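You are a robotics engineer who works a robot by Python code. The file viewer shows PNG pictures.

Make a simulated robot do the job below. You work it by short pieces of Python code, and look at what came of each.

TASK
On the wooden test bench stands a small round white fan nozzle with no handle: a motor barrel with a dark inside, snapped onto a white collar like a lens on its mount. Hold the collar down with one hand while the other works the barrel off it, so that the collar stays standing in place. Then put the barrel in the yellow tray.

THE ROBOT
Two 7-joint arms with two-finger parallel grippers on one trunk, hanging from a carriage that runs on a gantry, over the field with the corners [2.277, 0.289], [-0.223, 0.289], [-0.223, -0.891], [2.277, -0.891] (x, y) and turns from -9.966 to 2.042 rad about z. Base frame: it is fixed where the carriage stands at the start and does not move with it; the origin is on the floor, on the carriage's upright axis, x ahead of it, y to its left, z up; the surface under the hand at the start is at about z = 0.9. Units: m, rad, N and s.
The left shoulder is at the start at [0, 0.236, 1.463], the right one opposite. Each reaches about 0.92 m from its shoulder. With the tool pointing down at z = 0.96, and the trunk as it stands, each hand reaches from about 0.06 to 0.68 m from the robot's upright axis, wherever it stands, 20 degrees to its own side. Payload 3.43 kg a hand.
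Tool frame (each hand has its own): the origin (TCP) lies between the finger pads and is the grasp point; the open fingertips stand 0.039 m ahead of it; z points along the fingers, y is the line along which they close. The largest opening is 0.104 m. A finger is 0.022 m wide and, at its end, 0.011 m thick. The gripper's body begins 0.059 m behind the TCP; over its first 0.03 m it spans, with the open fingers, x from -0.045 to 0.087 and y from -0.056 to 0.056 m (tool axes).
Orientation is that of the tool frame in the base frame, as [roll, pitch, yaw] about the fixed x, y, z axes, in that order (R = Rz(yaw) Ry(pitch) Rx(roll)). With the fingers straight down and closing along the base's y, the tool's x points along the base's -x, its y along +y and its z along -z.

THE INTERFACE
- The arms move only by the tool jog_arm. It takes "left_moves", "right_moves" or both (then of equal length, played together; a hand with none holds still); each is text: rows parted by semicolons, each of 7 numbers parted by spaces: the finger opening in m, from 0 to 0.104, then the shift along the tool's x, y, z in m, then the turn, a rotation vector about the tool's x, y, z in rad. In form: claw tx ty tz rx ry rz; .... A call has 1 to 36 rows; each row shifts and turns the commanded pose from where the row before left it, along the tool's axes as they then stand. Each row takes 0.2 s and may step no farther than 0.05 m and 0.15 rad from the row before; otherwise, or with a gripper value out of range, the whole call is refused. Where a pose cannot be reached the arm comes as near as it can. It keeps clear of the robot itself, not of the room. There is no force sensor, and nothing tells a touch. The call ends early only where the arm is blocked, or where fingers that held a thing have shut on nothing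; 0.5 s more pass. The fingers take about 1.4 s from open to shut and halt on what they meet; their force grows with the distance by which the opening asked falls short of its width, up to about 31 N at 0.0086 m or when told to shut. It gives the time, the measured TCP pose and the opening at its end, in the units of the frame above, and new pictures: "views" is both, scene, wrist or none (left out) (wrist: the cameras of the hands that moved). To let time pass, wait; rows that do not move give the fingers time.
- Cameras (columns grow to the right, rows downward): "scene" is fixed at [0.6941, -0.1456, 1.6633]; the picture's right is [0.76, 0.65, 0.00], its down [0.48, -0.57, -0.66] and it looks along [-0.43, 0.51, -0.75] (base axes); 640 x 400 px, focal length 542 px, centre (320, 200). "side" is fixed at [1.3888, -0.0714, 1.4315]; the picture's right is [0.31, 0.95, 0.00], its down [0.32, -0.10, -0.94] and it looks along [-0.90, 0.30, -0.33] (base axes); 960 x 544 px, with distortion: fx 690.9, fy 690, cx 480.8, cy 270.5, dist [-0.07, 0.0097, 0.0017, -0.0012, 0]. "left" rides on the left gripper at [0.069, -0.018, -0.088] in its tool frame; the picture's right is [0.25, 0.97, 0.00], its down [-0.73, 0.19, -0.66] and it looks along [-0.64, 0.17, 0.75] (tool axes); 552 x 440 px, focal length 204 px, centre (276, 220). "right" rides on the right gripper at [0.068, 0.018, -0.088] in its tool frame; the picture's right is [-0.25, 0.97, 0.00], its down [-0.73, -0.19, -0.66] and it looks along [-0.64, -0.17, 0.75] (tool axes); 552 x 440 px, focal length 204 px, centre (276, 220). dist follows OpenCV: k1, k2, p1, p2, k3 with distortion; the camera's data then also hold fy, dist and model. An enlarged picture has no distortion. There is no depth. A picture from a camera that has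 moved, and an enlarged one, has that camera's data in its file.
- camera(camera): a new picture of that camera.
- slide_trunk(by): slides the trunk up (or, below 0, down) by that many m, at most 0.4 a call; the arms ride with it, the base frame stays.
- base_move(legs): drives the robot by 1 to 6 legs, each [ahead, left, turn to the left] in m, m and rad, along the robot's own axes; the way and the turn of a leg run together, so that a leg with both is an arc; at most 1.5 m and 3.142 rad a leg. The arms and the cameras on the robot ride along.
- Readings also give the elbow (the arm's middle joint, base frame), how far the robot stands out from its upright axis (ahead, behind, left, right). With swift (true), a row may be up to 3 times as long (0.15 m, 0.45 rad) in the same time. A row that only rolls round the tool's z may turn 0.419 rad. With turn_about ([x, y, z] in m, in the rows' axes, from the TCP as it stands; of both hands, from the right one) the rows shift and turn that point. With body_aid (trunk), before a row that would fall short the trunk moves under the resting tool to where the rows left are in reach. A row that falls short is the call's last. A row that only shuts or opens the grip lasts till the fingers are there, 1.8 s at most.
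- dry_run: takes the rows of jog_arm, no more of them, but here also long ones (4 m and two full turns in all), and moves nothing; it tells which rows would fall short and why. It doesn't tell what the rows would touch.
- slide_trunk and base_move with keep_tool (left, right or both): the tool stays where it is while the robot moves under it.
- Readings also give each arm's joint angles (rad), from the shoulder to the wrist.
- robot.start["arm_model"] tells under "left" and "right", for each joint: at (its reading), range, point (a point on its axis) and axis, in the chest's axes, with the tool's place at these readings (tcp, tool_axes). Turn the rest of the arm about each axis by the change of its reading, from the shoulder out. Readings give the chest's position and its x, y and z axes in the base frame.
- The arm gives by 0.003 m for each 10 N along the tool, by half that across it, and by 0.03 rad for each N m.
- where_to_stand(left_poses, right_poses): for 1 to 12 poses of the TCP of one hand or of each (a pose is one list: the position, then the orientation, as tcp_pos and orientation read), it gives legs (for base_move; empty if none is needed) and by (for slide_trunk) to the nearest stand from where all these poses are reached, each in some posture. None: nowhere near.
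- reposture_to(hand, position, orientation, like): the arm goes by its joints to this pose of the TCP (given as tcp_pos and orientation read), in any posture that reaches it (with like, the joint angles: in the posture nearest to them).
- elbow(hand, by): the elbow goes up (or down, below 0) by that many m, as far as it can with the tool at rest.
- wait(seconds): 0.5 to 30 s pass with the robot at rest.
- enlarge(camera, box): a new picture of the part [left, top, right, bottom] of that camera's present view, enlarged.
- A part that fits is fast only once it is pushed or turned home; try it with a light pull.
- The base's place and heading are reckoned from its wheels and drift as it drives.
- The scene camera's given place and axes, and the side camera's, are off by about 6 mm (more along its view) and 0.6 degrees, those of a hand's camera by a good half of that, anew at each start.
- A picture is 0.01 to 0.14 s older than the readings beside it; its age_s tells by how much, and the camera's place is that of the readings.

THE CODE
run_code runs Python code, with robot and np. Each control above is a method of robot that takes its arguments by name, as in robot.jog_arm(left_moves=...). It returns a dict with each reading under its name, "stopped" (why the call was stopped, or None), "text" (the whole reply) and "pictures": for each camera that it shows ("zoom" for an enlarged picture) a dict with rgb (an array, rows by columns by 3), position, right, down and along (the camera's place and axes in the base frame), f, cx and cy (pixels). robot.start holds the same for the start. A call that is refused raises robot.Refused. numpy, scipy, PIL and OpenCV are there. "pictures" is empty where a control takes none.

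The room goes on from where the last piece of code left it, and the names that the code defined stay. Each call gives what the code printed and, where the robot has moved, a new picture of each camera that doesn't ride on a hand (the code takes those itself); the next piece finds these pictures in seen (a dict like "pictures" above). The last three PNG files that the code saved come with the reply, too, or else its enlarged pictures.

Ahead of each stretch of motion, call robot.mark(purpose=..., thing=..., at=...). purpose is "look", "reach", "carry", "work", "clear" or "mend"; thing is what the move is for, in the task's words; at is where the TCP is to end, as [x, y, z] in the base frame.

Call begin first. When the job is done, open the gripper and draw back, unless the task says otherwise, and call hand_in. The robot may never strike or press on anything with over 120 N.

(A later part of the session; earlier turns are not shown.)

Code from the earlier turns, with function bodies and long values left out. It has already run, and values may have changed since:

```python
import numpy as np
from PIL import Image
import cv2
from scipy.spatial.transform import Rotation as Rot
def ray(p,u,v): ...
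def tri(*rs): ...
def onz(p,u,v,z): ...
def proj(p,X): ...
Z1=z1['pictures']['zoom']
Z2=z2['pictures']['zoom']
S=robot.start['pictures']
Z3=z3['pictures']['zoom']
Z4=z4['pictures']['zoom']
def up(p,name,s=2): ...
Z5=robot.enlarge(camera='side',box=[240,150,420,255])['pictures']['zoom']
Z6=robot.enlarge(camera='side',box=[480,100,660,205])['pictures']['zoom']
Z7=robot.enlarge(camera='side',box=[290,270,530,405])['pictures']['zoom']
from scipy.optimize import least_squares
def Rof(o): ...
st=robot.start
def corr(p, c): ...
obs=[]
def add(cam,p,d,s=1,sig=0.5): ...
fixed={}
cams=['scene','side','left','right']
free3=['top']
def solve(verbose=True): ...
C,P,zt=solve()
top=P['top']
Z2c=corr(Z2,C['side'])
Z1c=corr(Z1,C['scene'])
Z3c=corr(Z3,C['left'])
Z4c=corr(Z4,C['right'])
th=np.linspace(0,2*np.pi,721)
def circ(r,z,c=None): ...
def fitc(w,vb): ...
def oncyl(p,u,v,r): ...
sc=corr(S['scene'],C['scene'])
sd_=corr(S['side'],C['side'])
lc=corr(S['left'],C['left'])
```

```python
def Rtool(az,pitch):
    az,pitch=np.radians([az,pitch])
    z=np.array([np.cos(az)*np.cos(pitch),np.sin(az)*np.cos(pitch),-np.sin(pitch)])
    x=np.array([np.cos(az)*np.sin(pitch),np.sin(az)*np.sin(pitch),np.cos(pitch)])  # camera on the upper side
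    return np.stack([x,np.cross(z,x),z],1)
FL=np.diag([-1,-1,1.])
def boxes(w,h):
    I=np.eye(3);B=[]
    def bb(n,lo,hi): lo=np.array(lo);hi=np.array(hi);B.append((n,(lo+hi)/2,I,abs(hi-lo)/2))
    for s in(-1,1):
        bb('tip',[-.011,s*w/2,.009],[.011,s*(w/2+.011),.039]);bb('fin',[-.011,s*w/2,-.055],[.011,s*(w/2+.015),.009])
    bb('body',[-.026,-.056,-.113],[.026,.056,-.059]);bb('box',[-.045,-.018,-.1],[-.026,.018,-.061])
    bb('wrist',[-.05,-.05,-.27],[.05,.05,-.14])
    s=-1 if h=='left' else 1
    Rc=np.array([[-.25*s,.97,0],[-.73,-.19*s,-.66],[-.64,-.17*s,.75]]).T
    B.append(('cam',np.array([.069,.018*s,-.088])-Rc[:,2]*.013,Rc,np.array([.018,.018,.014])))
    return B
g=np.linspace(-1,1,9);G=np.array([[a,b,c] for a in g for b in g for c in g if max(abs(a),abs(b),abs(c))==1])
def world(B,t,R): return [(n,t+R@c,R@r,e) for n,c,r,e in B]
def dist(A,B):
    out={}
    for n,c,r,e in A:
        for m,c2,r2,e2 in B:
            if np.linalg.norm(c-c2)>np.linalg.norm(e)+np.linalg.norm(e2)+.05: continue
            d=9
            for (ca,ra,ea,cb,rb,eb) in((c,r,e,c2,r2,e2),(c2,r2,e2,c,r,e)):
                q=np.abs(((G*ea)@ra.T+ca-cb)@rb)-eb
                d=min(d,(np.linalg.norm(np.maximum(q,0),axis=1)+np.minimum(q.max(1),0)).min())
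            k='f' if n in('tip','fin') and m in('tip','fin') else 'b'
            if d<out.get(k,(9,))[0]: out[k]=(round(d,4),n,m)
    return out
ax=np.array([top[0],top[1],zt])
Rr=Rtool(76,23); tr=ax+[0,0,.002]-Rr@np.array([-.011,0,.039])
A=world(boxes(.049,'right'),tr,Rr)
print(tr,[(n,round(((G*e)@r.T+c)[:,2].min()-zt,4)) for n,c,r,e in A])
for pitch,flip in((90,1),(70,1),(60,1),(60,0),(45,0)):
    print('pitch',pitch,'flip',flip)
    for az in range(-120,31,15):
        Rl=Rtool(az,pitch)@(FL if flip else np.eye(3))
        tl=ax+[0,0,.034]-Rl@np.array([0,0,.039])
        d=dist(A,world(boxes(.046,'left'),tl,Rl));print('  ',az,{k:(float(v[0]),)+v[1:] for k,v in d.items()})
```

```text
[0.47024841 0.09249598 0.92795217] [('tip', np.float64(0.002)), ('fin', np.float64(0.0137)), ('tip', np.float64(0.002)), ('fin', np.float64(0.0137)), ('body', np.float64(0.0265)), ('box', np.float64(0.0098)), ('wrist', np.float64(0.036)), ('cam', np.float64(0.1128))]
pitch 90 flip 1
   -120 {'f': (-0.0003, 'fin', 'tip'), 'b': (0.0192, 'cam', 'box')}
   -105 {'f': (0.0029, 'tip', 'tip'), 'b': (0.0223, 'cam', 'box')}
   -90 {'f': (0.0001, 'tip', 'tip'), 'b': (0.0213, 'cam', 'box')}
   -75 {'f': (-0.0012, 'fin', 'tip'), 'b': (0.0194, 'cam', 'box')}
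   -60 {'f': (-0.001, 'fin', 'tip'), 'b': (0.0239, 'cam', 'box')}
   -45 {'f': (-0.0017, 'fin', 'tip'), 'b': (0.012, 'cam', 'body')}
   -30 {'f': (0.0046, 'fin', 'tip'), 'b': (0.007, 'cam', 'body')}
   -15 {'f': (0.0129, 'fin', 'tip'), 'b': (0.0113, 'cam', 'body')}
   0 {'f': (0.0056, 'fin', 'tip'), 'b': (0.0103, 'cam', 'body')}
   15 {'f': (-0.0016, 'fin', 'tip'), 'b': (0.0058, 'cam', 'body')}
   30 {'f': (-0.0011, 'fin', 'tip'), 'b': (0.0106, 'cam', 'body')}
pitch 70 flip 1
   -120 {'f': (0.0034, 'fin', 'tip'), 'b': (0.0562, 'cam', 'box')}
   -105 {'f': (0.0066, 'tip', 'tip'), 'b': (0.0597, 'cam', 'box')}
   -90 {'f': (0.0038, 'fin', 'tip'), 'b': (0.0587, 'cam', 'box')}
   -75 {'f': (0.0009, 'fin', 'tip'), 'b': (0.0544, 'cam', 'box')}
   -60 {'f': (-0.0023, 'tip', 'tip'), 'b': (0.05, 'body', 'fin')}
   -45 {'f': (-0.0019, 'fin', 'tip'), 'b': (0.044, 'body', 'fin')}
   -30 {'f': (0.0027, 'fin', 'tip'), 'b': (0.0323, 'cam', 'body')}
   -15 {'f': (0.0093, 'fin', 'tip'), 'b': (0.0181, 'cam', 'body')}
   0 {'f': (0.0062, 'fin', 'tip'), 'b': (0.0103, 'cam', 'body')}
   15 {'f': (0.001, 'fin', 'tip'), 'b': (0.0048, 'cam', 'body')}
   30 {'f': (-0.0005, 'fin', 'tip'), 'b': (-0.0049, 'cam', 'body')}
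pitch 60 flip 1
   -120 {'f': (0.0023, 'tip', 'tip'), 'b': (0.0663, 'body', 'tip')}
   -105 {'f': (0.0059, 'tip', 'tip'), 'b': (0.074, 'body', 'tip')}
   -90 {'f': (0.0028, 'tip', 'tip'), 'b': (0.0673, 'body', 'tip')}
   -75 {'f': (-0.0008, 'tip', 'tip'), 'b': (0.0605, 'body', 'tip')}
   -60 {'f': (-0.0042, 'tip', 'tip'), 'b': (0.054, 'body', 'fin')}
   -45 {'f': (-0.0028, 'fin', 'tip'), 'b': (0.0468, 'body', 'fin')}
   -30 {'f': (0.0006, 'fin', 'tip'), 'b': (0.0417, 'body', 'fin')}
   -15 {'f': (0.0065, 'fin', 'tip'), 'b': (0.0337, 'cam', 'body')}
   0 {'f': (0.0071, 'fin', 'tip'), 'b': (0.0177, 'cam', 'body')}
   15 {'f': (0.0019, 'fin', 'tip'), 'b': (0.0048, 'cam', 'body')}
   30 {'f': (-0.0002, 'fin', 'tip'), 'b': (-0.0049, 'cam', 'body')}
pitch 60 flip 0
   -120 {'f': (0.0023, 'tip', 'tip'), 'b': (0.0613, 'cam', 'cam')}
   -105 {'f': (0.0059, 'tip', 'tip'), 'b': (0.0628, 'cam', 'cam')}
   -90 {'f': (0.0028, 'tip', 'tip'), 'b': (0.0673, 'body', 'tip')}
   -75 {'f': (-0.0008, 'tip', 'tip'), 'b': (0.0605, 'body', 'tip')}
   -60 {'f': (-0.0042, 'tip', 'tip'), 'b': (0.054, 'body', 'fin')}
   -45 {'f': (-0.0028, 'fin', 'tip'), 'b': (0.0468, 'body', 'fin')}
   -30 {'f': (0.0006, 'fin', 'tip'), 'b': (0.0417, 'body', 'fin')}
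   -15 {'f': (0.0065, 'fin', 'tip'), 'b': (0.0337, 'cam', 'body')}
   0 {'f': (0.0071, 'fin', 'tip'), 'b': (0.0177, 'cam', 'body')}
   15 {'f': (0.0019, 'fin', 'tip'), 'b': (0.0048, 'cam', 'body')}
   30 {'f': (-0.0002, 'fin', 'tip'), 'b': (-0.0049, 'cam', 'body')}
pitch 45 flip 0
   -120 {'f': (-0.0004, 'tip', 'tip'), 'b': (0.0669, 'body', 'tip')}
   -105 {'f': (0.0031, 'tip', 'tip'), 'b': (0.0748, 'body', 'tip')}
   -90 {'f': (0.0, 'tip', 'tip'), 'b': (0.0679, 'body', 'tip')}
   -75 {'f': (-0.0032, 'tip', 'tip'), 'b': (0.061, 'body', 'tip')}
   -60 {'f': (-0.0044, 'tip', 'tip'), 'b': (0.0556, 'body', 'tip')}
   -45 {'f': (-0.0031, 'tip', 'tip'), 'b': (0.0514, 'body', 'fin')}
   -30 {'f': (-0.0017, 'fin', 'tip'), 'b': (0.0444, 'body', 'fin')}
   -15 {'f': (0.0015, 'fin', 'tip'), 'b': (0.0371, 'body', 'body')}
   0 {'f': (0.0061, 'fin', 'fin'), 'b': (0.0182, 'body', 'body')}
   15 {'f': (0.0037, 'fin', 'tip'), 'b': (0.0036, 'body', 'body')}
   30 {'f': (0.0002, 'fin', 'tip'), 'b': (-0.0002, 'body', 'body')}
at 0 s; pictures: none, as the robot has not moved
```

```python
from scipy.spatial.transform import Slerp
cur={h:(np.array(st[h+'_tcp_pos']),Rof(st[h+'_orientation'])) for h in('left','right')}
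def rows(p0,poses,ws):
    out=[];t,R=p0
    for (t2,R2),w in zip(poses,ws):
        d=R.T@(t2-t);rv=Rot.from_matrix(R.T@R2).as_rotvec()
        out.append(' '.join('%.5f'%v for v in [w,*d,*rv]));t,R=t2,R2
    return '; '.join(out)
def ease(n,a=0.25):
    s=(np.arange(n)+.5)/n;v=np.minimum(1,np.minimum(s,1-s)/a+.15);return np.cumsum(v)/v.sum()
def path(p0,p1,n,via=None,s=None):
    s=np.clip(ease(n) if s is None else s,0,1)
    sl=Slerp([0,1],Rot.from_matrix([p0[1],p1[1]]))
    m=(p0[0]+p1[0])/2 if via is None else np.array(via)
    return [((1-u)**2*p0[0]+2*u*(1-u)*m+u*u*p1[0],sl(u).as_matrix()) for u in s]
AM=st['arm_model']
def fk(h,q,chest=np.array(st['chest position'])):
    m=AM[h];R=np.eye(3);t=np.zeros(3);pts=[]
    for i in range(7):
        a=np.array(m['axis'][i]);a=a/np.linalg.norm(a);p=np.array(m['point'][i]);pts.append(R@p+t+chest)
        Ri=Rot.from_rotvec(a*(q[i]-m['at'][i])).as_matrix()
        t=t+R@(p-Ri@p);R=R@Ri
    return R@np.array(m['tcp'])+t+chest,R@np.array(m['tool_axes']).T,np.array(pts)
def ik(h,t,R,q0,w=1e-3):
    rg=np.array(AM[h]['range']);q0=np.clip(q0,rg[:,0]+1e-3,rg[:,1]-1e-3)
    def f(q):
        a,b,_=fk(h,q);return np.r_[a-t,.3*Rot.from_matrix(b@R.T).as_rotvec(),w*(q-q0)]
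    s=least_squares(f,q0,bounds=(rg[:,0],rg[:,1]));return s.x,np.linalg.norm(s.fun[:6])
rng=np.random.default_rng(0)
rg=np.array(AM['right']['range'])
for i in range(14):
    q,e=ik('right',tr,Rr,np.array(st['right_joint angles']) if i==0 else rng.uniform(rg[:,0],rg[:,1]));print(q.round(2),round(e,4),fk('right',q)[2][3].round(2))
dr=np.array([np.cos(np.radians(76)),np.sin(np.radians(76)),0])
preR=(tr-0.06*dr+[0,0,.03],Rr)
pr=path(cur['right'],preR,22)
print(robot.dry_run(right_moves=rows(cur['right'],pr,[.08]*22))['text'])
Rl=Rtool(-18,65)@FL;tl=ax+[0,0,.034]-Rl@np.array([0,0,.039])
preL=(tl+[0,0,.03]-Rl[:,2]*.05,Rl)
pl=path(cur['left'],preL,22)
print(robot.dry_run(left_moves=rows(cur['left'],pl,[.08]*22))['text'])
```

```text
[ 0.05  0.56 -0.23  1.01  2.86  2.86  3.  ] 0.3185 [ 0.17 -0.24  1.19]
[ 0.05  0.56 -0.23  1.01  2.86  2.86  3.  ] 0.3185 [ 0.17 -0.24  1.19]
[ 1.87  2.16  1.66  2.08 -2.86  0.58 -3.  ] 0.4797 [-0.   -0.24  1.66]
[-0.31 -0.09  0.82  0.4  -2.04  1.08 -2.12] 0.0 [ 0.11 -0.2   1.21]
[-0.47  2.16  1.66  2.57 -0.76  1.12  2.7 ] 0.4783 [ 0.   -0.23  1.66]
[-0.31  0.06  0.26  0.95 -2.16  1.11 -1.97] 0.0 [ 0.09 -0.21  1.16]
[-0.31  0.07  0.25  0.95 -2.16  1.12 -1.97] 0.0 [ 0.09 -0.21  1.16]
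[-0.31  0.22 -0.09  1.17 -2.18  1.13 -1.94] 0.0 [ 0.09 -0.21  1.15]
[ 1.87  1.5   1.66  2.57 -2.86  0.43 -3.  ] 0.4944 [-0.04 -0.35  1.61]
[-0.29  1.11 -0.45  0.03 -1.77  1.19 -2.71] 0.0483 [ 0.26 -0.16  1.29]
[-0.31 -0.06  1.04  0.03 -1.95  1.06 -2.26] 0.0 [ 0.14 -0.19  1.24]
[ 1.87  2.16  1.66  2.1   0.83 -0.73 -0.33] 0.4306 [-0.   -0.24  1.66]
[ 1.87  2.16  1.66  2.1  -2.69  0.73  2.43] 0.4307 [-0.   -0.24  1.66]
[ 1.87  2.16  1.66  2.1  -2.69  0.73  2.43] 0.4307 [-0.   -0.24  1.66]
right hand would fall short: row 8, 9, 10, 11, 12, 13, 14, 15, 16, 17, 18, 19, 20, 21, 22 (row 8: joint 7 at its end (1 is at the shoulder); short by 0.012 m and 0.105 rad; another posture of the arm reaches the last pose; with body_aid the robot looks for a place from which the rows are in reach)
every row is in reach
at 0 s; pictures: scene, side
```

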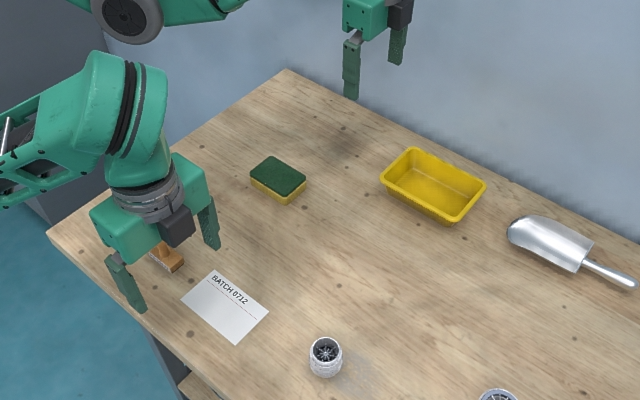

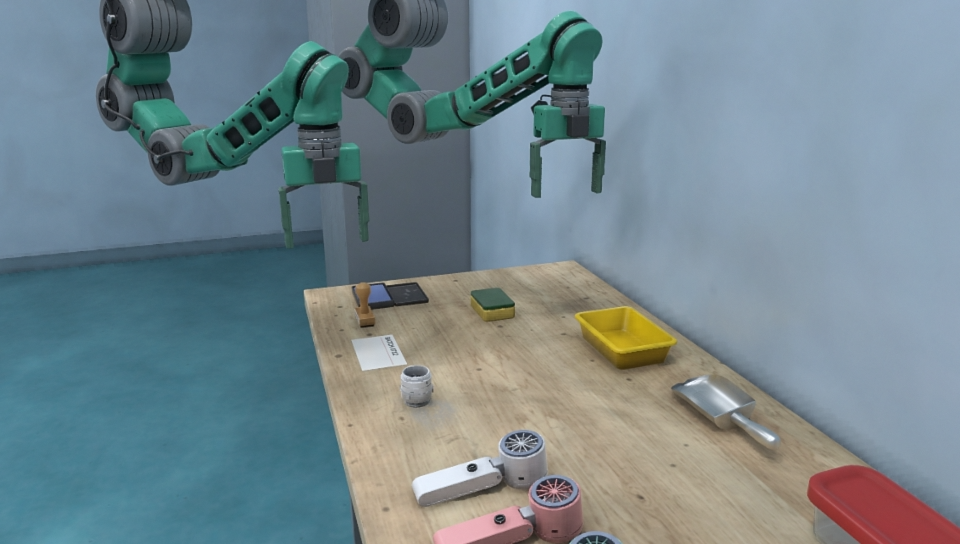

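```python
q0=np.array(st['right_joint angles'])
qa,e=ik('right',tr,Rr,np.array([-0.31,-0.1,0.6,0.95,1.6,-1.11,1.8]));print(qa.round(2),e)
qp,e=ik('right',*preR,qa);print(qp.round(2),e)
n=26
js=[q0+(qp-q0)*u for u in ease(n)]
pr=[fk('right',q)[:2] for q in js]
prev=cur['right']
for (t,R),q in zip(pr,js):
    print(t.round(3),R[:,2].round(2),R[:,0].round(2),round(np.linalg.norm(t-prev[0]),3),round(Rot.from_matrix(prev[1].T@R).magnitude(),3),fk('right',q)[2][5].round(2));prev=(t,R)
print(robot.dry_run(right_moves=rows(cur['right'],pr,[.08]*n))['text'])
```

```text
[-0.31 -0.01  0.46  0.78  1.61 -1.1   1.73] 2.324498812172935e-06
[-0.19 -0.21  0.58  0.96  1.59 -1.28  1.86] 2.6944682665954033e-06
[0.336 0.016 1.155] [ 0.03 -0.03 -1.  ] [-1.   -0.02 -0.03] 0.01 0.044 [0.33 0.02 1.37]
[0.349 0.004 1.15 ] [ 0.07 -0.08 -0.99] [-1.   -0.06 -0.07] 0.018 0.076 [0.33 0.02 1.36]
[ 0.367 -0.013  1.145] [ 0.13 -0.14 -0.98] [-0.99 -0.13 -0.12] 0.025 0.107 [0.34 0.02 1.36]
[ 0.391 -0.033  1.14 ] [ 0.21 -0.22 -0.95] [-0.96 -0.21 -0.17] 0.031 0.138 [0.35 0.01 1.34]
[ 0.419 -0.056  1.138] [ 0.31 -0.3  -0.9 ] [-0.92 -0.32 -0.21] 0.036 0.169 [0.35 0.01 1.33]
[ 0.451 -0.079  1.139] [ 0.42 -0.38 -0.82] [-0.86 -0.46 -0.23] 0.04 0.201 [0.36 0.   1.32]
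[ 0.482 -0.097  1.144] [ 0.53 -0.44 -0.73] [-0.78 -0.59 -0.22] 0.036 0.202 [ 0.37 -0.    1.3 ]
[ 0.511 -0.111  1.151] [ 0.63 -0.47 -0.62] [-0.69 -0.7  -0.17] 0.033 0.203 [ 0.38 -0.01  1.28]
[ 0.537 -0.119  1.159] [ 0.72 -0.47 -0.51] [-0.59 -0.8  -0.1 ] 0.029 0.204 [ 0.38 -0.02  1.27]
[ 0.561 -0.121  1.167] [ 0.8  -0.44 -0.4 ] [-0.48 -0.88  0.  ] 0.025 0.204 [ 0.39 -0.03  1.25]
[ 0.582 -0.117  1.174] [ 0.87 -0.39 -0.29] [-0.37 -0.92  0.12] 0.022 0.204 [ 0.39 -0.03  1.24]
[ 0.599 -0.109  1.178] [ 0.93 -0.31 -0.2 ] [-0.26 -0.93  0.25] 0.019 0.205 [ 0.4  -0.04  1.22]
[ 0.612 -0.096  1.178] [ 0.97 -0.21 -0.12] [-0.15 -0.91  0.38] 0.018 0.204 [ 0.4  -0.05  1.2 ]
[ 0.62  -0.08   1.175] [ 0.99 -0.09 -0.06] [-0.04 -0.86  0.51] 0.019 0.204 [ 0.41 -0.06  1.19]
[ 0.624 -0.061  1.168] [ 1.    0.04 -0.02] [ 0.05 -0.78  0.63] 0.02 0.204 [ 0.41 -0.07  1.17]
[ 0.624 -0.041  1.155] [ 0.98  0.18 -0.01] [ 0.13 -0.66  0.74] 0.023 0.203 [ 0.41 -0.08  1.16]
[ 0.618 -0.022  1.139] [ 0.95  0.32 -0.01] [ 0.19 -0.53  0.82] 0.027 0.202 [ 0.41 -0.09  1.14]
[ 0.607 -0.003  1.118] [ 0.89  0.45 -0.04] [ 0.24 -0.39  0.89] 0.03 0.201 [ 0.42 -0.1   1.13]
[0.59  0.013 1.094] [ 0.81  0.57 -0.08] [ 0.26 -0.23  0.94] 0.034 0.2 [ 0.42 -0.11  1.11]
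[0.569 0.027 1.066] [ 0.72  0.68 -0.14] [ 0.26 -0.08  0.96] 0.037 0.199 [ 0.42 -0.12  1.1 ]
[0.543 0.036 1.037] [ 0.6   0.77 -0.2 ] [0.24 0.07 0.97] 0.04 0.197 [ 0.41 -0.13  1.08]
[0.518 0.039 1.012] [ 0.49  0.83 -0.26] [0.21 0.18 0.96] 0.036 0.166 [ 0.41 -0.14  1.07]
[0.496 0.04  0.992] [ 0.4   0.86 -0.31] [0.17 0.26 0.95] 0.03 0.135 [ 0.41 -0.15  1.06]
[0.478 0.038 0.976] [ 0.32  0.88 -0.35] [0.14 0.32 0.94] 0.024 0.104 [ 0.41 -0.15  1.05]
[0.464 0.036 0.964] [ 0.26  0.89 -0.38] [0.11 0.36 0.93] 0.018 0.074 [ 0.41 -0.16  1.04]
[0.456 0.034 0.958] [ 0.22  0.89 -0.39] [0.09 0.38 0.92] 0.011 0.044 [ 0.41 -0.16  1.04]
every row is in reach
at 0 s; pictures: scene, side
```

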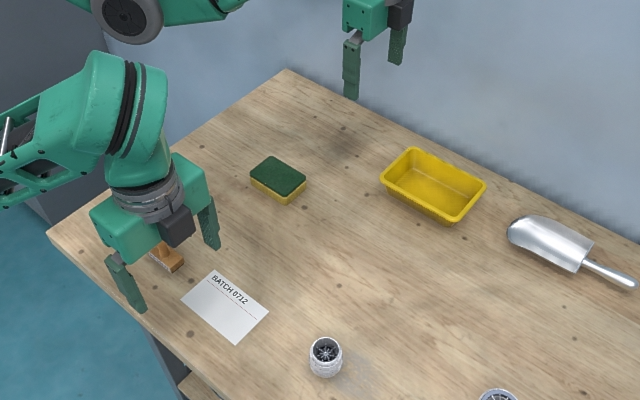

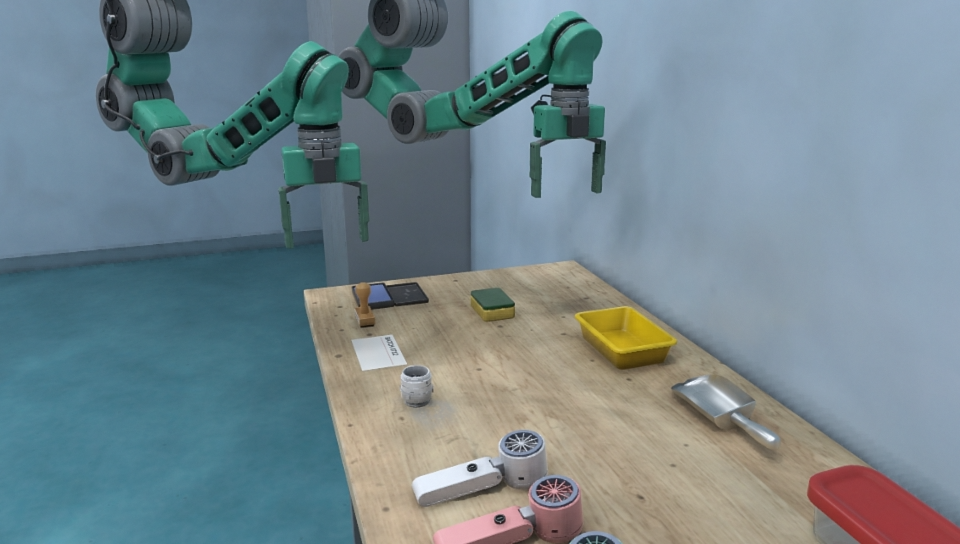

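```python
preR=(tr-0.055*dr+[0,0,.035],Rr)
qp,e=ik('right',*preR,qa)
n=34
s=ease(n,0.15)
pr=[fk('right',q0+(qp-q0)*u)[:2] for u in s];pr[-1]=preR
preL=(tl-Rl[:,2]*.11+[0,0.02,0],Rl)
pl=path(cur['left'],preL,n,via=[0.38,0.22,1.17],s=s)
ws=list(0.104+(0.072-0.104)*s)
prev=cur['right'];mx=0
for a,b,w in zip(pr,pl,ws):
    mx=max(mx,Rot.from_matrix(prev[1].T@a[1]).magnitude());prev=a
noz=[('noz',ax+[0,0,.025],np.eye(3),np.array([.025,.025,.025]))]
for a,b,w in list(zip(pr,pl,ws))[-10:]:
    A=world(boxes(w,'right'),*a);print(dist(A,world(boxes(w,'left'),*b)),dist(A,noz))
print(mx)
print(robot.dry_run(right_moves=rows(cur['right'],pr,ws),left_moves=rows(cur['left'],pl,ws))['text'])
# whole way incl. grasp poses, coarse
pr2=pr[1::2]+[(tr,Rr)]*4;pl2=pl[1::2]+[preL,(tl-Rl[:,2]*.03,Rl),(tl-[0,0,.003],Rl),(tl+[0,0,.05],Rl)]
print(robot.dry_run(right_moves=rows(cur['right'],pr2,[.06]*len(pr2)),left_moves=rows(cur['left'],pl2,[.06]*len(pl2)))['text'])
```

```text
{} {}
{} {}
{} {}
{} {}
{} {}
{} {'b': (np.float64(0.0393), 'tip', 'noz')}
{} {'b': (np.float64(0.0193), 'tip', 'noz')}
{} {'b': (np.float64(0.0136), 'tip', 'noz')}
{} {'b': (np.float64(0.0196), 'tip', 'noz')}
{} {'b': (np.float64(0.0251), 'tip', 'noz')}
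0.14374232469757786
every row is in reach
every row is in reach
at 0 s; pictures: scene, side
```

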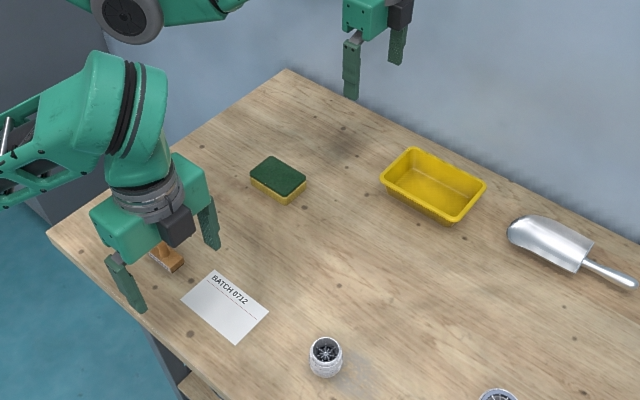

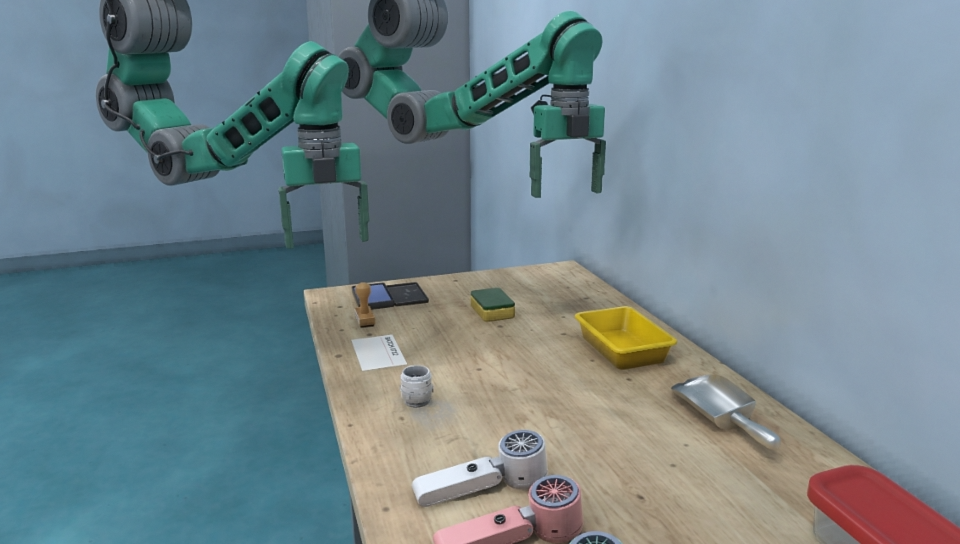

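```python
preR=(tr-0.075*dr+[0,0,.04],Rr)
qp,e=ik('right',*preR,qa)
pr=[fk('right',q0+(qp-q0)*u)[:2] for u in s];pr[-1]=preR
print(max(Rot.from_matrix(a[1].T@b[1]).magnitude() for a,b in zip([cur['right']]+pr,pr)))
print([dist(world(boxes(w,'right'),*a),noz) for a,w in list(zip(pr,ws))[-5:]])
def go(L=None,R=None,wl=None,wr=None,views='wrist',check=True):
    kw={}
    if L is not None: kw['left_moves']=rows(cur['left'],L,wl if np.ndim(wl) else [wl]*len(L))
    if R is not None: kw['right_moves']=rows(cur['right'],R,wr if np.ndim(wr) else [wr]*len(R))
    if check:
        d=robot.dry_run(**kw)['text']
        assert d.startswith('every row'),d
    r=robot.jog_arm(views=views,**kw) if views else robot.jog_arm(**kw)
    if L is not None: cur['left']=L[-1]
    if R is not None: cur['right']=R[-1]
    print('stopped',r['stopped'],'t',r['time_s'])
    for h in('left','right'):
        print(h,r[h+'_tcp_pos'],'err',(np.array(r[h+'_tcp_pos'])-cur[h][0]).round(4),'rot',Rot.from_matrix(Rof(r[h+'_orientation'])@cur[h][1].T).as_rotvec().round(3),'w',r[h+'_width'],r[h+'_joint angles'])
    return r
robot.mark(purpose='reach',thing='white collar',at=[float(v) for v in tr])
r1=go(pl,pr,ws,ws)
print(r1['text'])
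up(r1['pictures']['left'],'l.png',2);up(r1['pictures']['right'],'r.png',2)
```

```text
0.1438688853279696
[{'b': (np.float64(0.0485), 'tip', 'noz')}, {'b': (np.float64(0.0332), 'tip', 'noz')}, {'b': (np.float64(0.0336), 'tip', 'noz')}, {'b': (np.float64(0.0381), 'tip', 'noz')}, {'b': (np.float64(0.0421), 'tip', 'noz')}]
stopped None t 7.5
left [0.4165, 0.1647, 1.0699] err [-0.0015  0.0021  0.0003] rot [-0.001  0.001 -0.   ] w 0.0711 [-0.133, -0.595, 0.719, 1.796, 2.656, 1.801, 2.409]
right [0.4509, 0.0189, 0.9674] err [-0.0012 -0.0008 -0.0006] rot [0.003 0.001 0.004] w 0.0709 [-0.155, -0.337, 0.812, 0.848, 1.613, -1.316, 1.85]
time_s: 7.5
left_tcp_pos: [0.4165, 0.1647, 1.0699]
left_orientation: [-3.14, 0.436, 2.828]
left_width: 0.0711
left_joint angles: [-0.133, -0.595, 0.719, 1.796, 2.656, 1.801, 2.409]
left_elbow: [-0.0317, 0.242, 1.1718]
right_tcp_pos: [0.4509, 0.0189, 0.9674]
right_orientation: [-3.137, -1.172, 1.326]
right_width: 0.0709
right_joint angles: [-0.155, -0.337, 0.812, 0.848, 1.613, -1.316, 1.85]
right_elbow: [0.0547, -0.2271, 1.1811]
left joints allow a turn about the tool's z of: [5.411, -0.524]
right joints allow a turn about the tool's z of: [1.222, -4.887]
trunk travel left (down, up): [-0.476, 0.164]
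robot x, y, heading: [-0.005, -0.0009, 0.002]
stands out: [0.505, 0.168, 0.316, 0.317]
chest position: [0.0014, -0.0, 1.4588]
chest axes: [[1.0, 0.0, -0.0001], [0.0, 1.0, 0.0], [0.0001, 0.0, 1.0]]
at 7 s; pictures: scene, side, l.png, r.png
```

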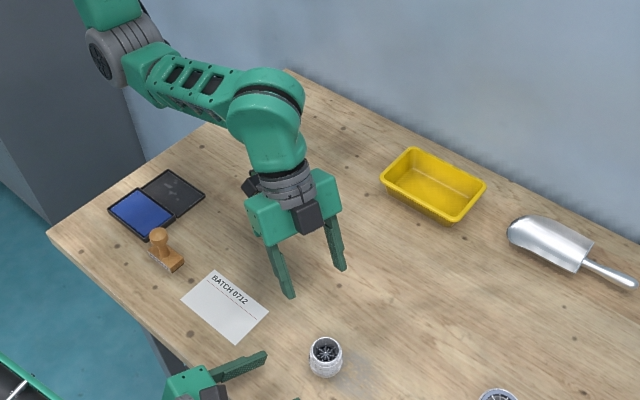

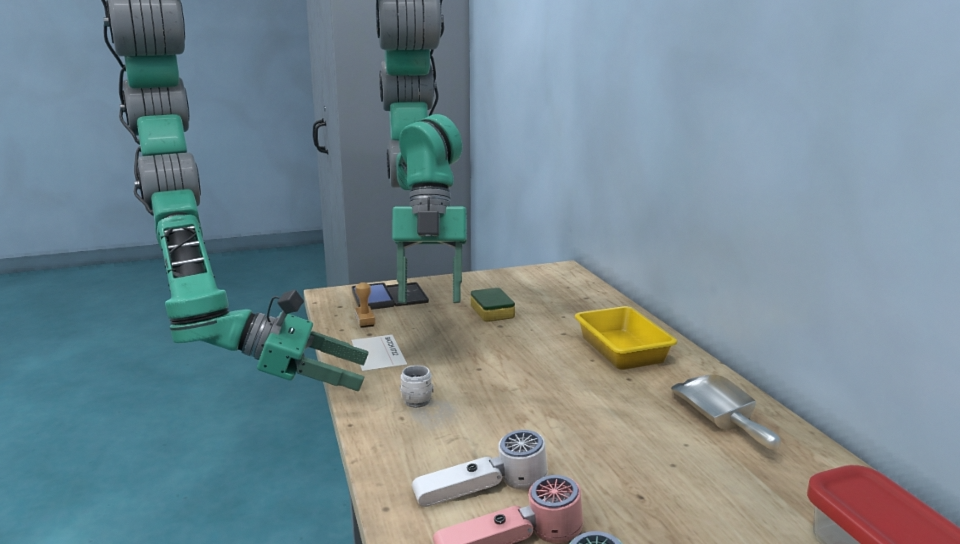

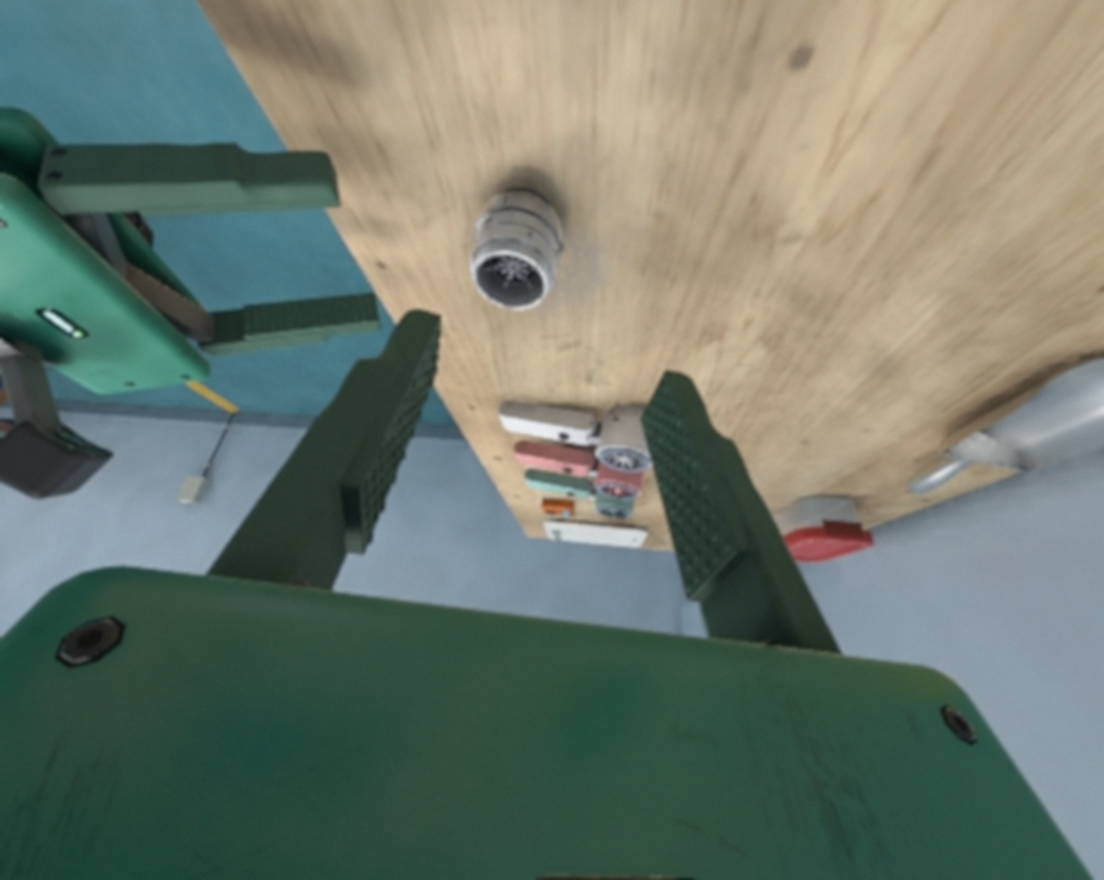

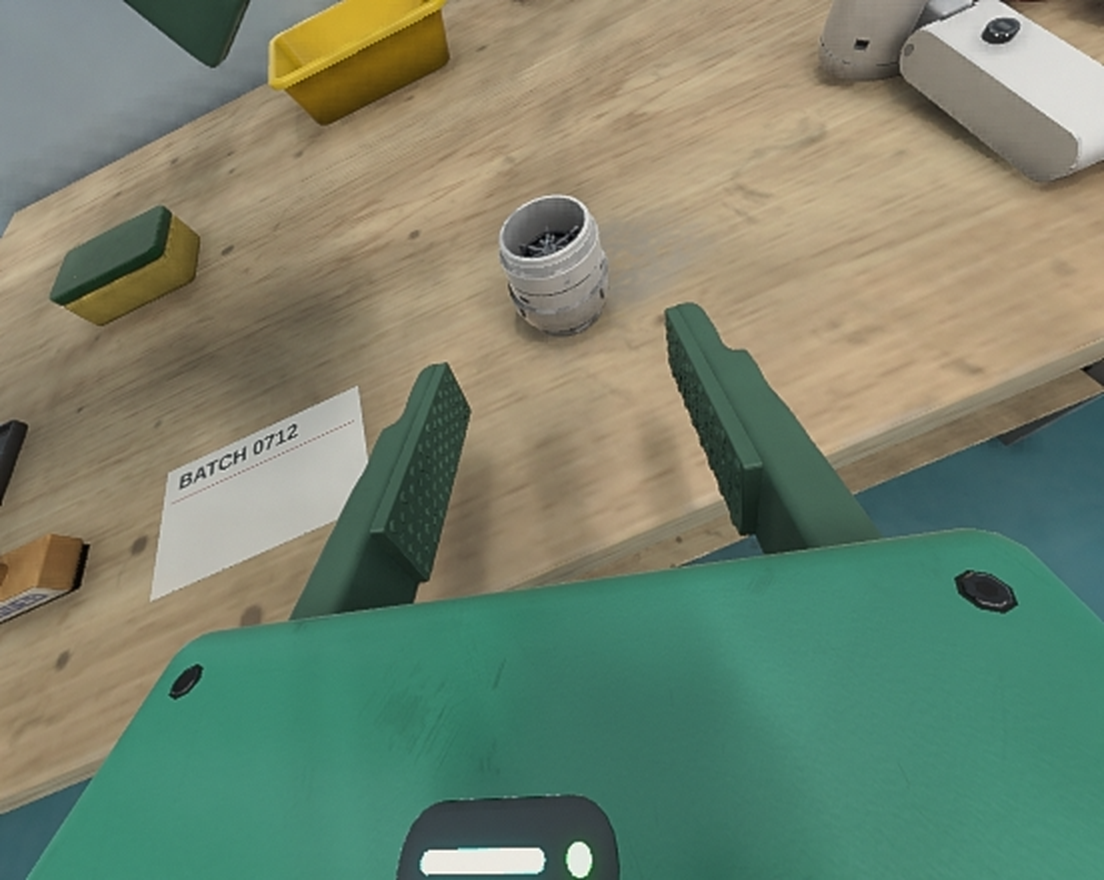

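```python
Z8=robot.enlarge(camera='right',box=[227,92,327,172])['pictures']['zoom']
Z9=robot.enlarge(camera='left',box=[210,85,310,165])['pictures']['zoom']
Z10=robot.enlarge(camera='side',box=[240,280,480,415])['pictures']['zoom']
```

```text
at 7 s; pictures: 020_zoom.png, 021_zoom.png, 022_zoom.png
```

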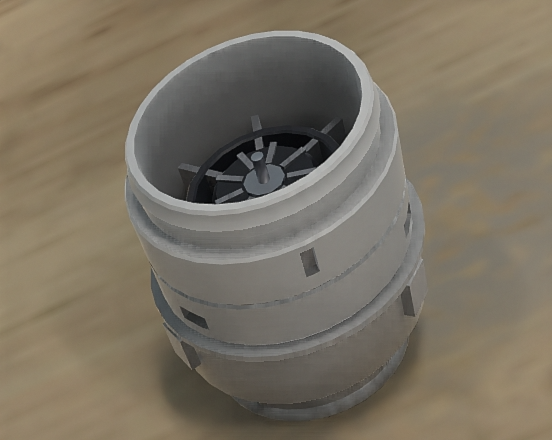

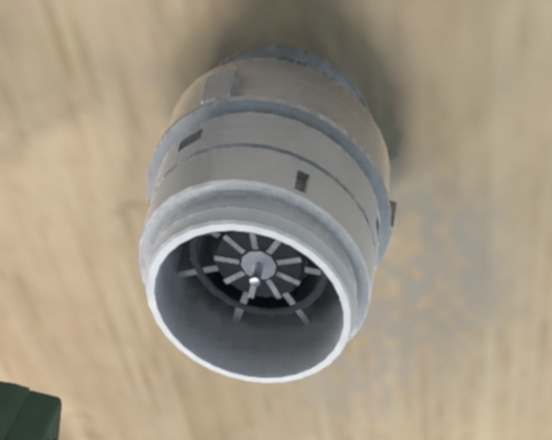

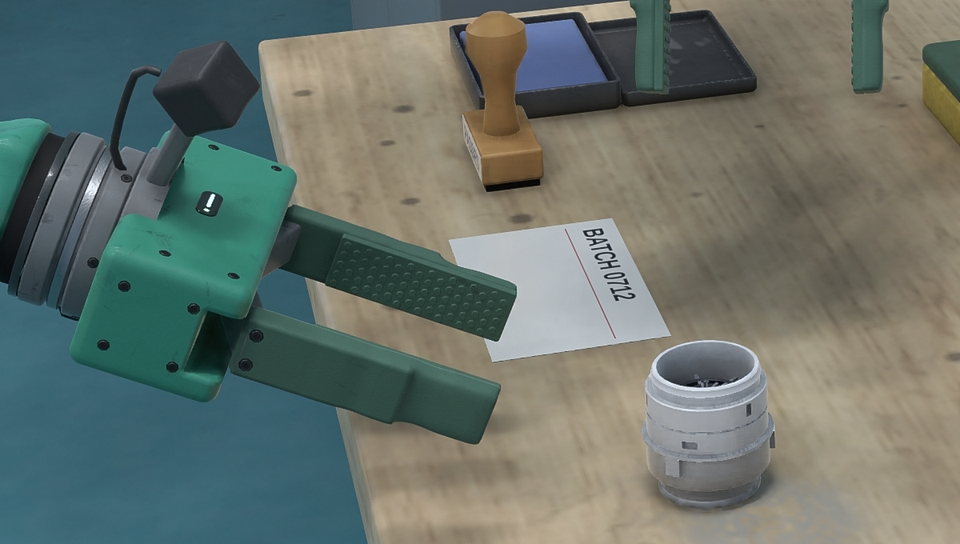

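```python
R1=r1['pictures']['right'];L1=r1['pictures']['left']
add('right',Z8,dict(pin=(257,156)),1,2);add('left',Z9,dict(pin=(254,282)),1,2);add('scene',Z1,dict(pin=(325,170)),1,2);add('side',Z2,dict(pin=(472,186)),1,2);add('right',Z4,dict(pin=(285,257)),1,2)
free3.append('pin')
add('right',R1,dict(A=(358,386),C=(168,472),D=(150,601),K2=(414,234),K3=(227,250),K9=(139,545),K10=(62,660)),2)
add('left',L1,dict(K2=(800,57)),2)
for h in ('left','right'):
    R=Rof(r1[h+'_orientation']);t=np.array(r1[h+'_tcp_pos'])
    for sx,nx in ((-1,'m'),(1,'p')):
        for sy,ny in ((-1,'m'),(1,'p')):
            fixed[h[0]+nx+ny+'1']=t+R@np.array([sx*0.010,sy*0.0355,0.039])
Z10c=corr(Z10,C['side'])
for k in fixed:
    if k[-1]=='1': print(k,proj(Z10c,fixed[k]).round(0),(2*proj(corr(R1,C['right']),fixed[k])).round(0),(2*proj(corr(L1,C['left']),fixed[k])).round(0))
C,P,zt=solve()
top=P['top'].copy();top[:2]=P['pin'][:2]
def overlay(Z,cam,name,s=2):
    p=corr(Z,C[cam]);im=cv2.resize(Z['rgb'],None,fx=s,fy=s,interpolation=cv2.INTER_CUBIC)
    for r,z in((.0203,.05),(.023,.0433),(.023,.0342),(.0252,.0247),(.0196,0.0005)):
        for u in proj(p,circ(r,z+zt))[::8]: cv2.circle(im,(int(u[0]*s),int(u[1]*s)),1,(255,0,0),-1)
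    Image.fromarray(im).save(name)
overlay(Z8,'right','a.png');overlay(Z9,'left','b.png')
```

```text
lmm1 [[668. 103.]] [[277.   9.]] [[447. 360.]]
lmp1 [[855. 103.]] [[335. -88.]] [[644. 404.]]
lpm1 [[674. 105.]] [[247.  72.]] [[454. 303.]]
lpp1 [[856. 105.]] [[308. -31.]] [[668. 357.]]
rmm1 [[510. 346.]] [[474. 409.]] [[350. 167.]]
rmp1 [[495. 436.]] [[664. 367.]] [[384. 286.]]
rpm1 [[528. 302.]] [[452. 364.]] [[355. 198.]]
rpp1 [[514. 390.]] [[659. 315.]] [[389. 313.]]
cost 28.25378855096817 72 table 0.9018279463709487 0.0005978179989751507
scene [-0.0045  0.0012 -0.0025  0.0004  0.0085  0.0075]
side [-0.0048 -0.0008  0.0049  0.0059  0.0005 -0.0004]
left [-0.0003 -0.0017  0.0034  0.0013  0.0015 -0.0052]
right [-0.0027 -0.0015 -0.0017 -0.0041 -0.004   0.0011]
top [0.4782 0.1229 0.9519] [0.0005 0.0005 0.0006]
pin [0.4783 0.1229 0.9457] [0.0004 0.0004 0.0005]
right rpp [-2.  -0.7]
left lpp [-2.1 -0.5]
at 7 s; pictures: a.png, b.png
```

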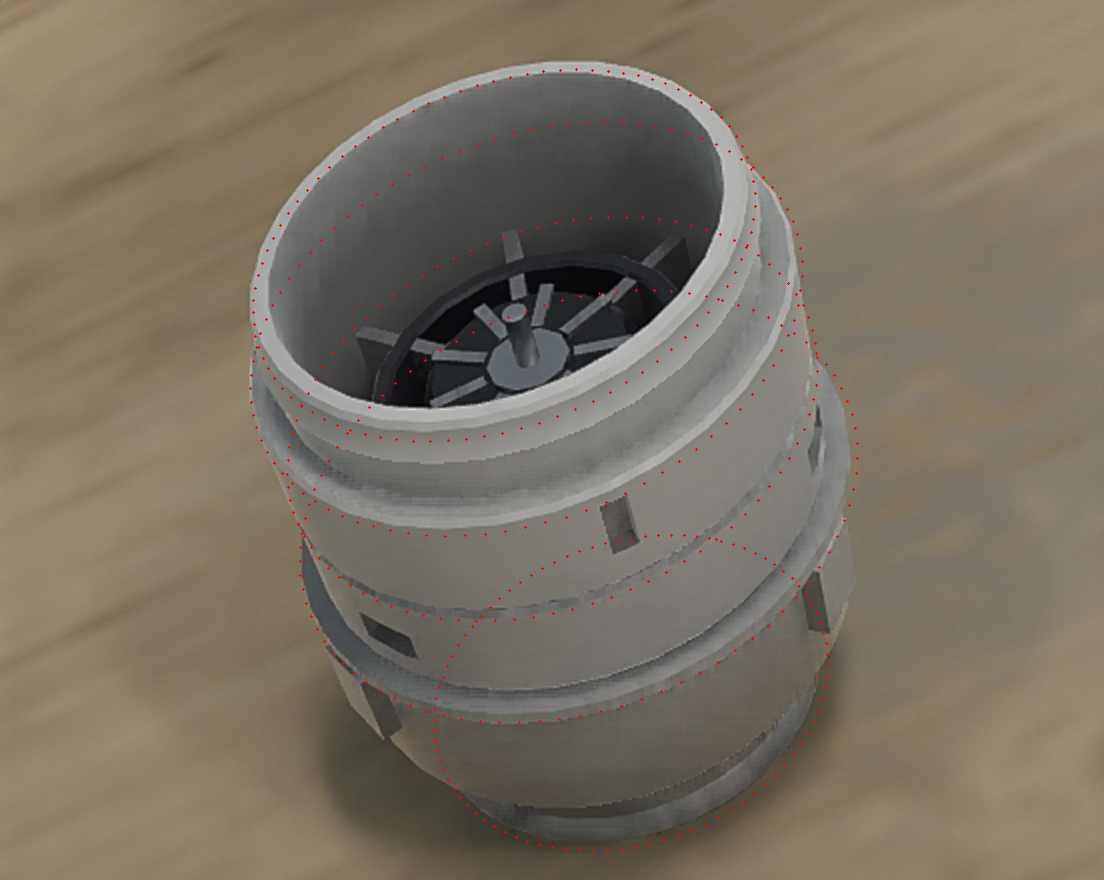

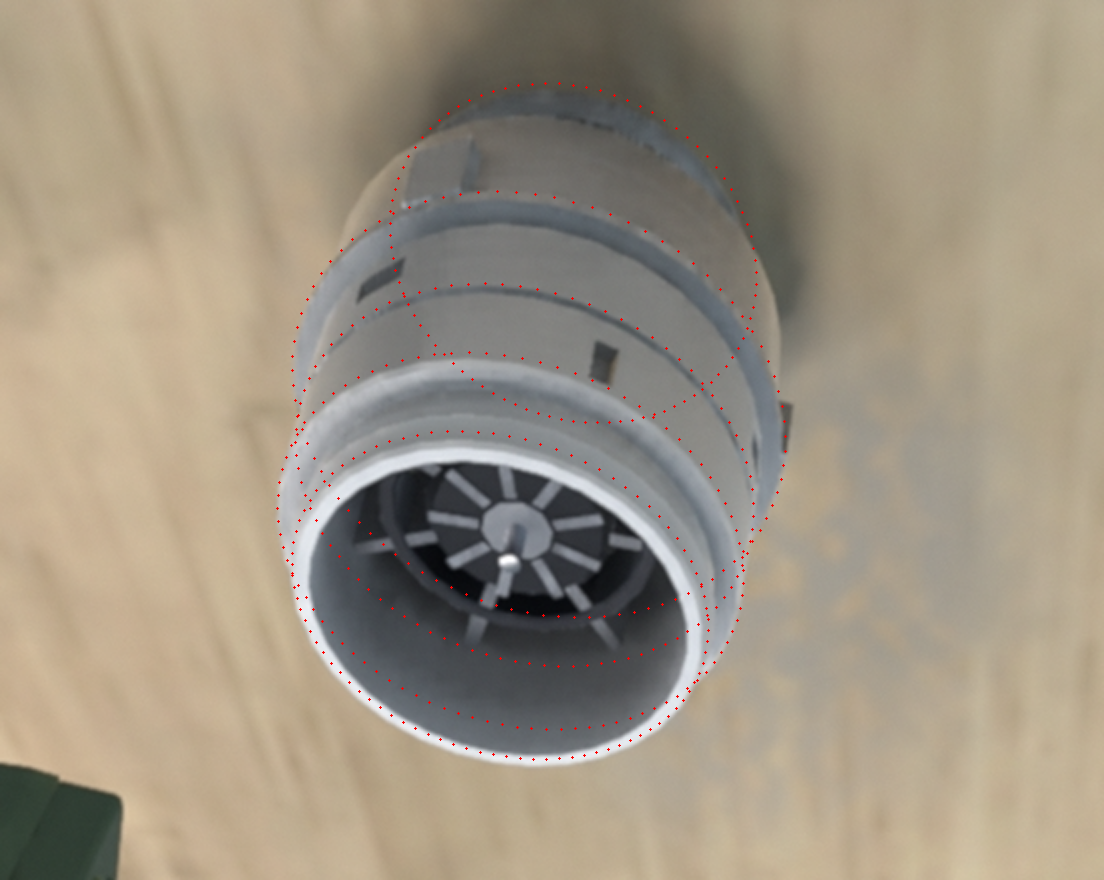

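```python
Z10c=corr(Z10,C['side']);R1c=corr(R1,C['right']);L1c=corr(L1,C['left'])
def intool(h,X,r=r1): return (Rof(r[h+'_orientation']).T@(X-np.array(r[h+'_tcp_pos']))).round(4)
X,e=tri(ray(Z10c,517,292),ray(R1c,444/2,362/2),ray(L1c,339/2,205/2));print('rpm',intool('right',X),np.round(e,4))
X,e=tri(ray(Z10c,498,342),ray(R1c,471/2,410/2));print('rmm',intool('right',X),np.round(e,4))
X,e=tri(ray(Z10c,502,385),ray(R1c,665/2,310/2),ray(L1c,379/2,320/2));print('rpp',intool('right',X),np.round(e,4))
X,e=tri(ray(R1c,667/2,366/2),ray(L1c,373/2,292/2));print('rmp',intool('right',X),np.round(e,4))
X,e=tri(ray(Z10c,669,92),ray(L1c,440/2,316/2));print('lpm',intool('left',X),np.round(e,4))
X,e=tri(ray(Z10c,854,92),ray(L1c,666/2,371/2));print('lpp',intool('left',X),np.round(e,4))
# link slope in the start picture
Z5c=corr(Z5,C['side'])
def onx(p,u,v,x):
    o,d=ray(p,u,v);return o+d*(x-o[0])/d[0]
for uv in [(357,183),(258,227),(542,172),(640,199),(294,507),(648,475),(262,508),(681,468)]: print(uv,intool('right',onx(Z5c,*uv,0.337),st))
Z11=robot.enlarge(camera='side',box=[340,205,520,310])['pictures']['zoom']
Z12=robot.enlarge(camera='scene',box=[215,170,375,310])['pictures']['zoom']
```

```text
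rpm [ 0.0136 -0.0355  0.0326] [0.0004 0.0001 0.0005]
rmm [-0.0083 -0.0347  0.0335] [0.0004 0.0004]
rpp [0.0128 0.0378 0.0331] [0.0005 0.0003 0.0005]
rmp [-0.0065  0.0363  0.0321] [0.0002 0.0002]
lpm [ 0.0078 -0.0377  0.0331] [0.0003 0.0003]
lpp [0.0081 0.0347 0.0329] [0.0006 0.0006]
(357, 183) [-0.0082 -0.0267 -0.0575]
(258, 227) [-0.0082 -0.0556 -0.0464]
(542, 172) [-0.0081  0.0268 -0.0573]
(640, 199) [-0.0081  0.0553 -0.0472]
(294, 507) [-0.0081 -0.0528  0.039 ]
(648, 475) [-0.008   0.0529  0.0389]
(262, 508) [-0.0081 -0.062   0.0384]
(681, 468) [-0.008   0.0631  0.0376]
at 7 s; pictures: 023_zoom.png, 024_zoom.png
```

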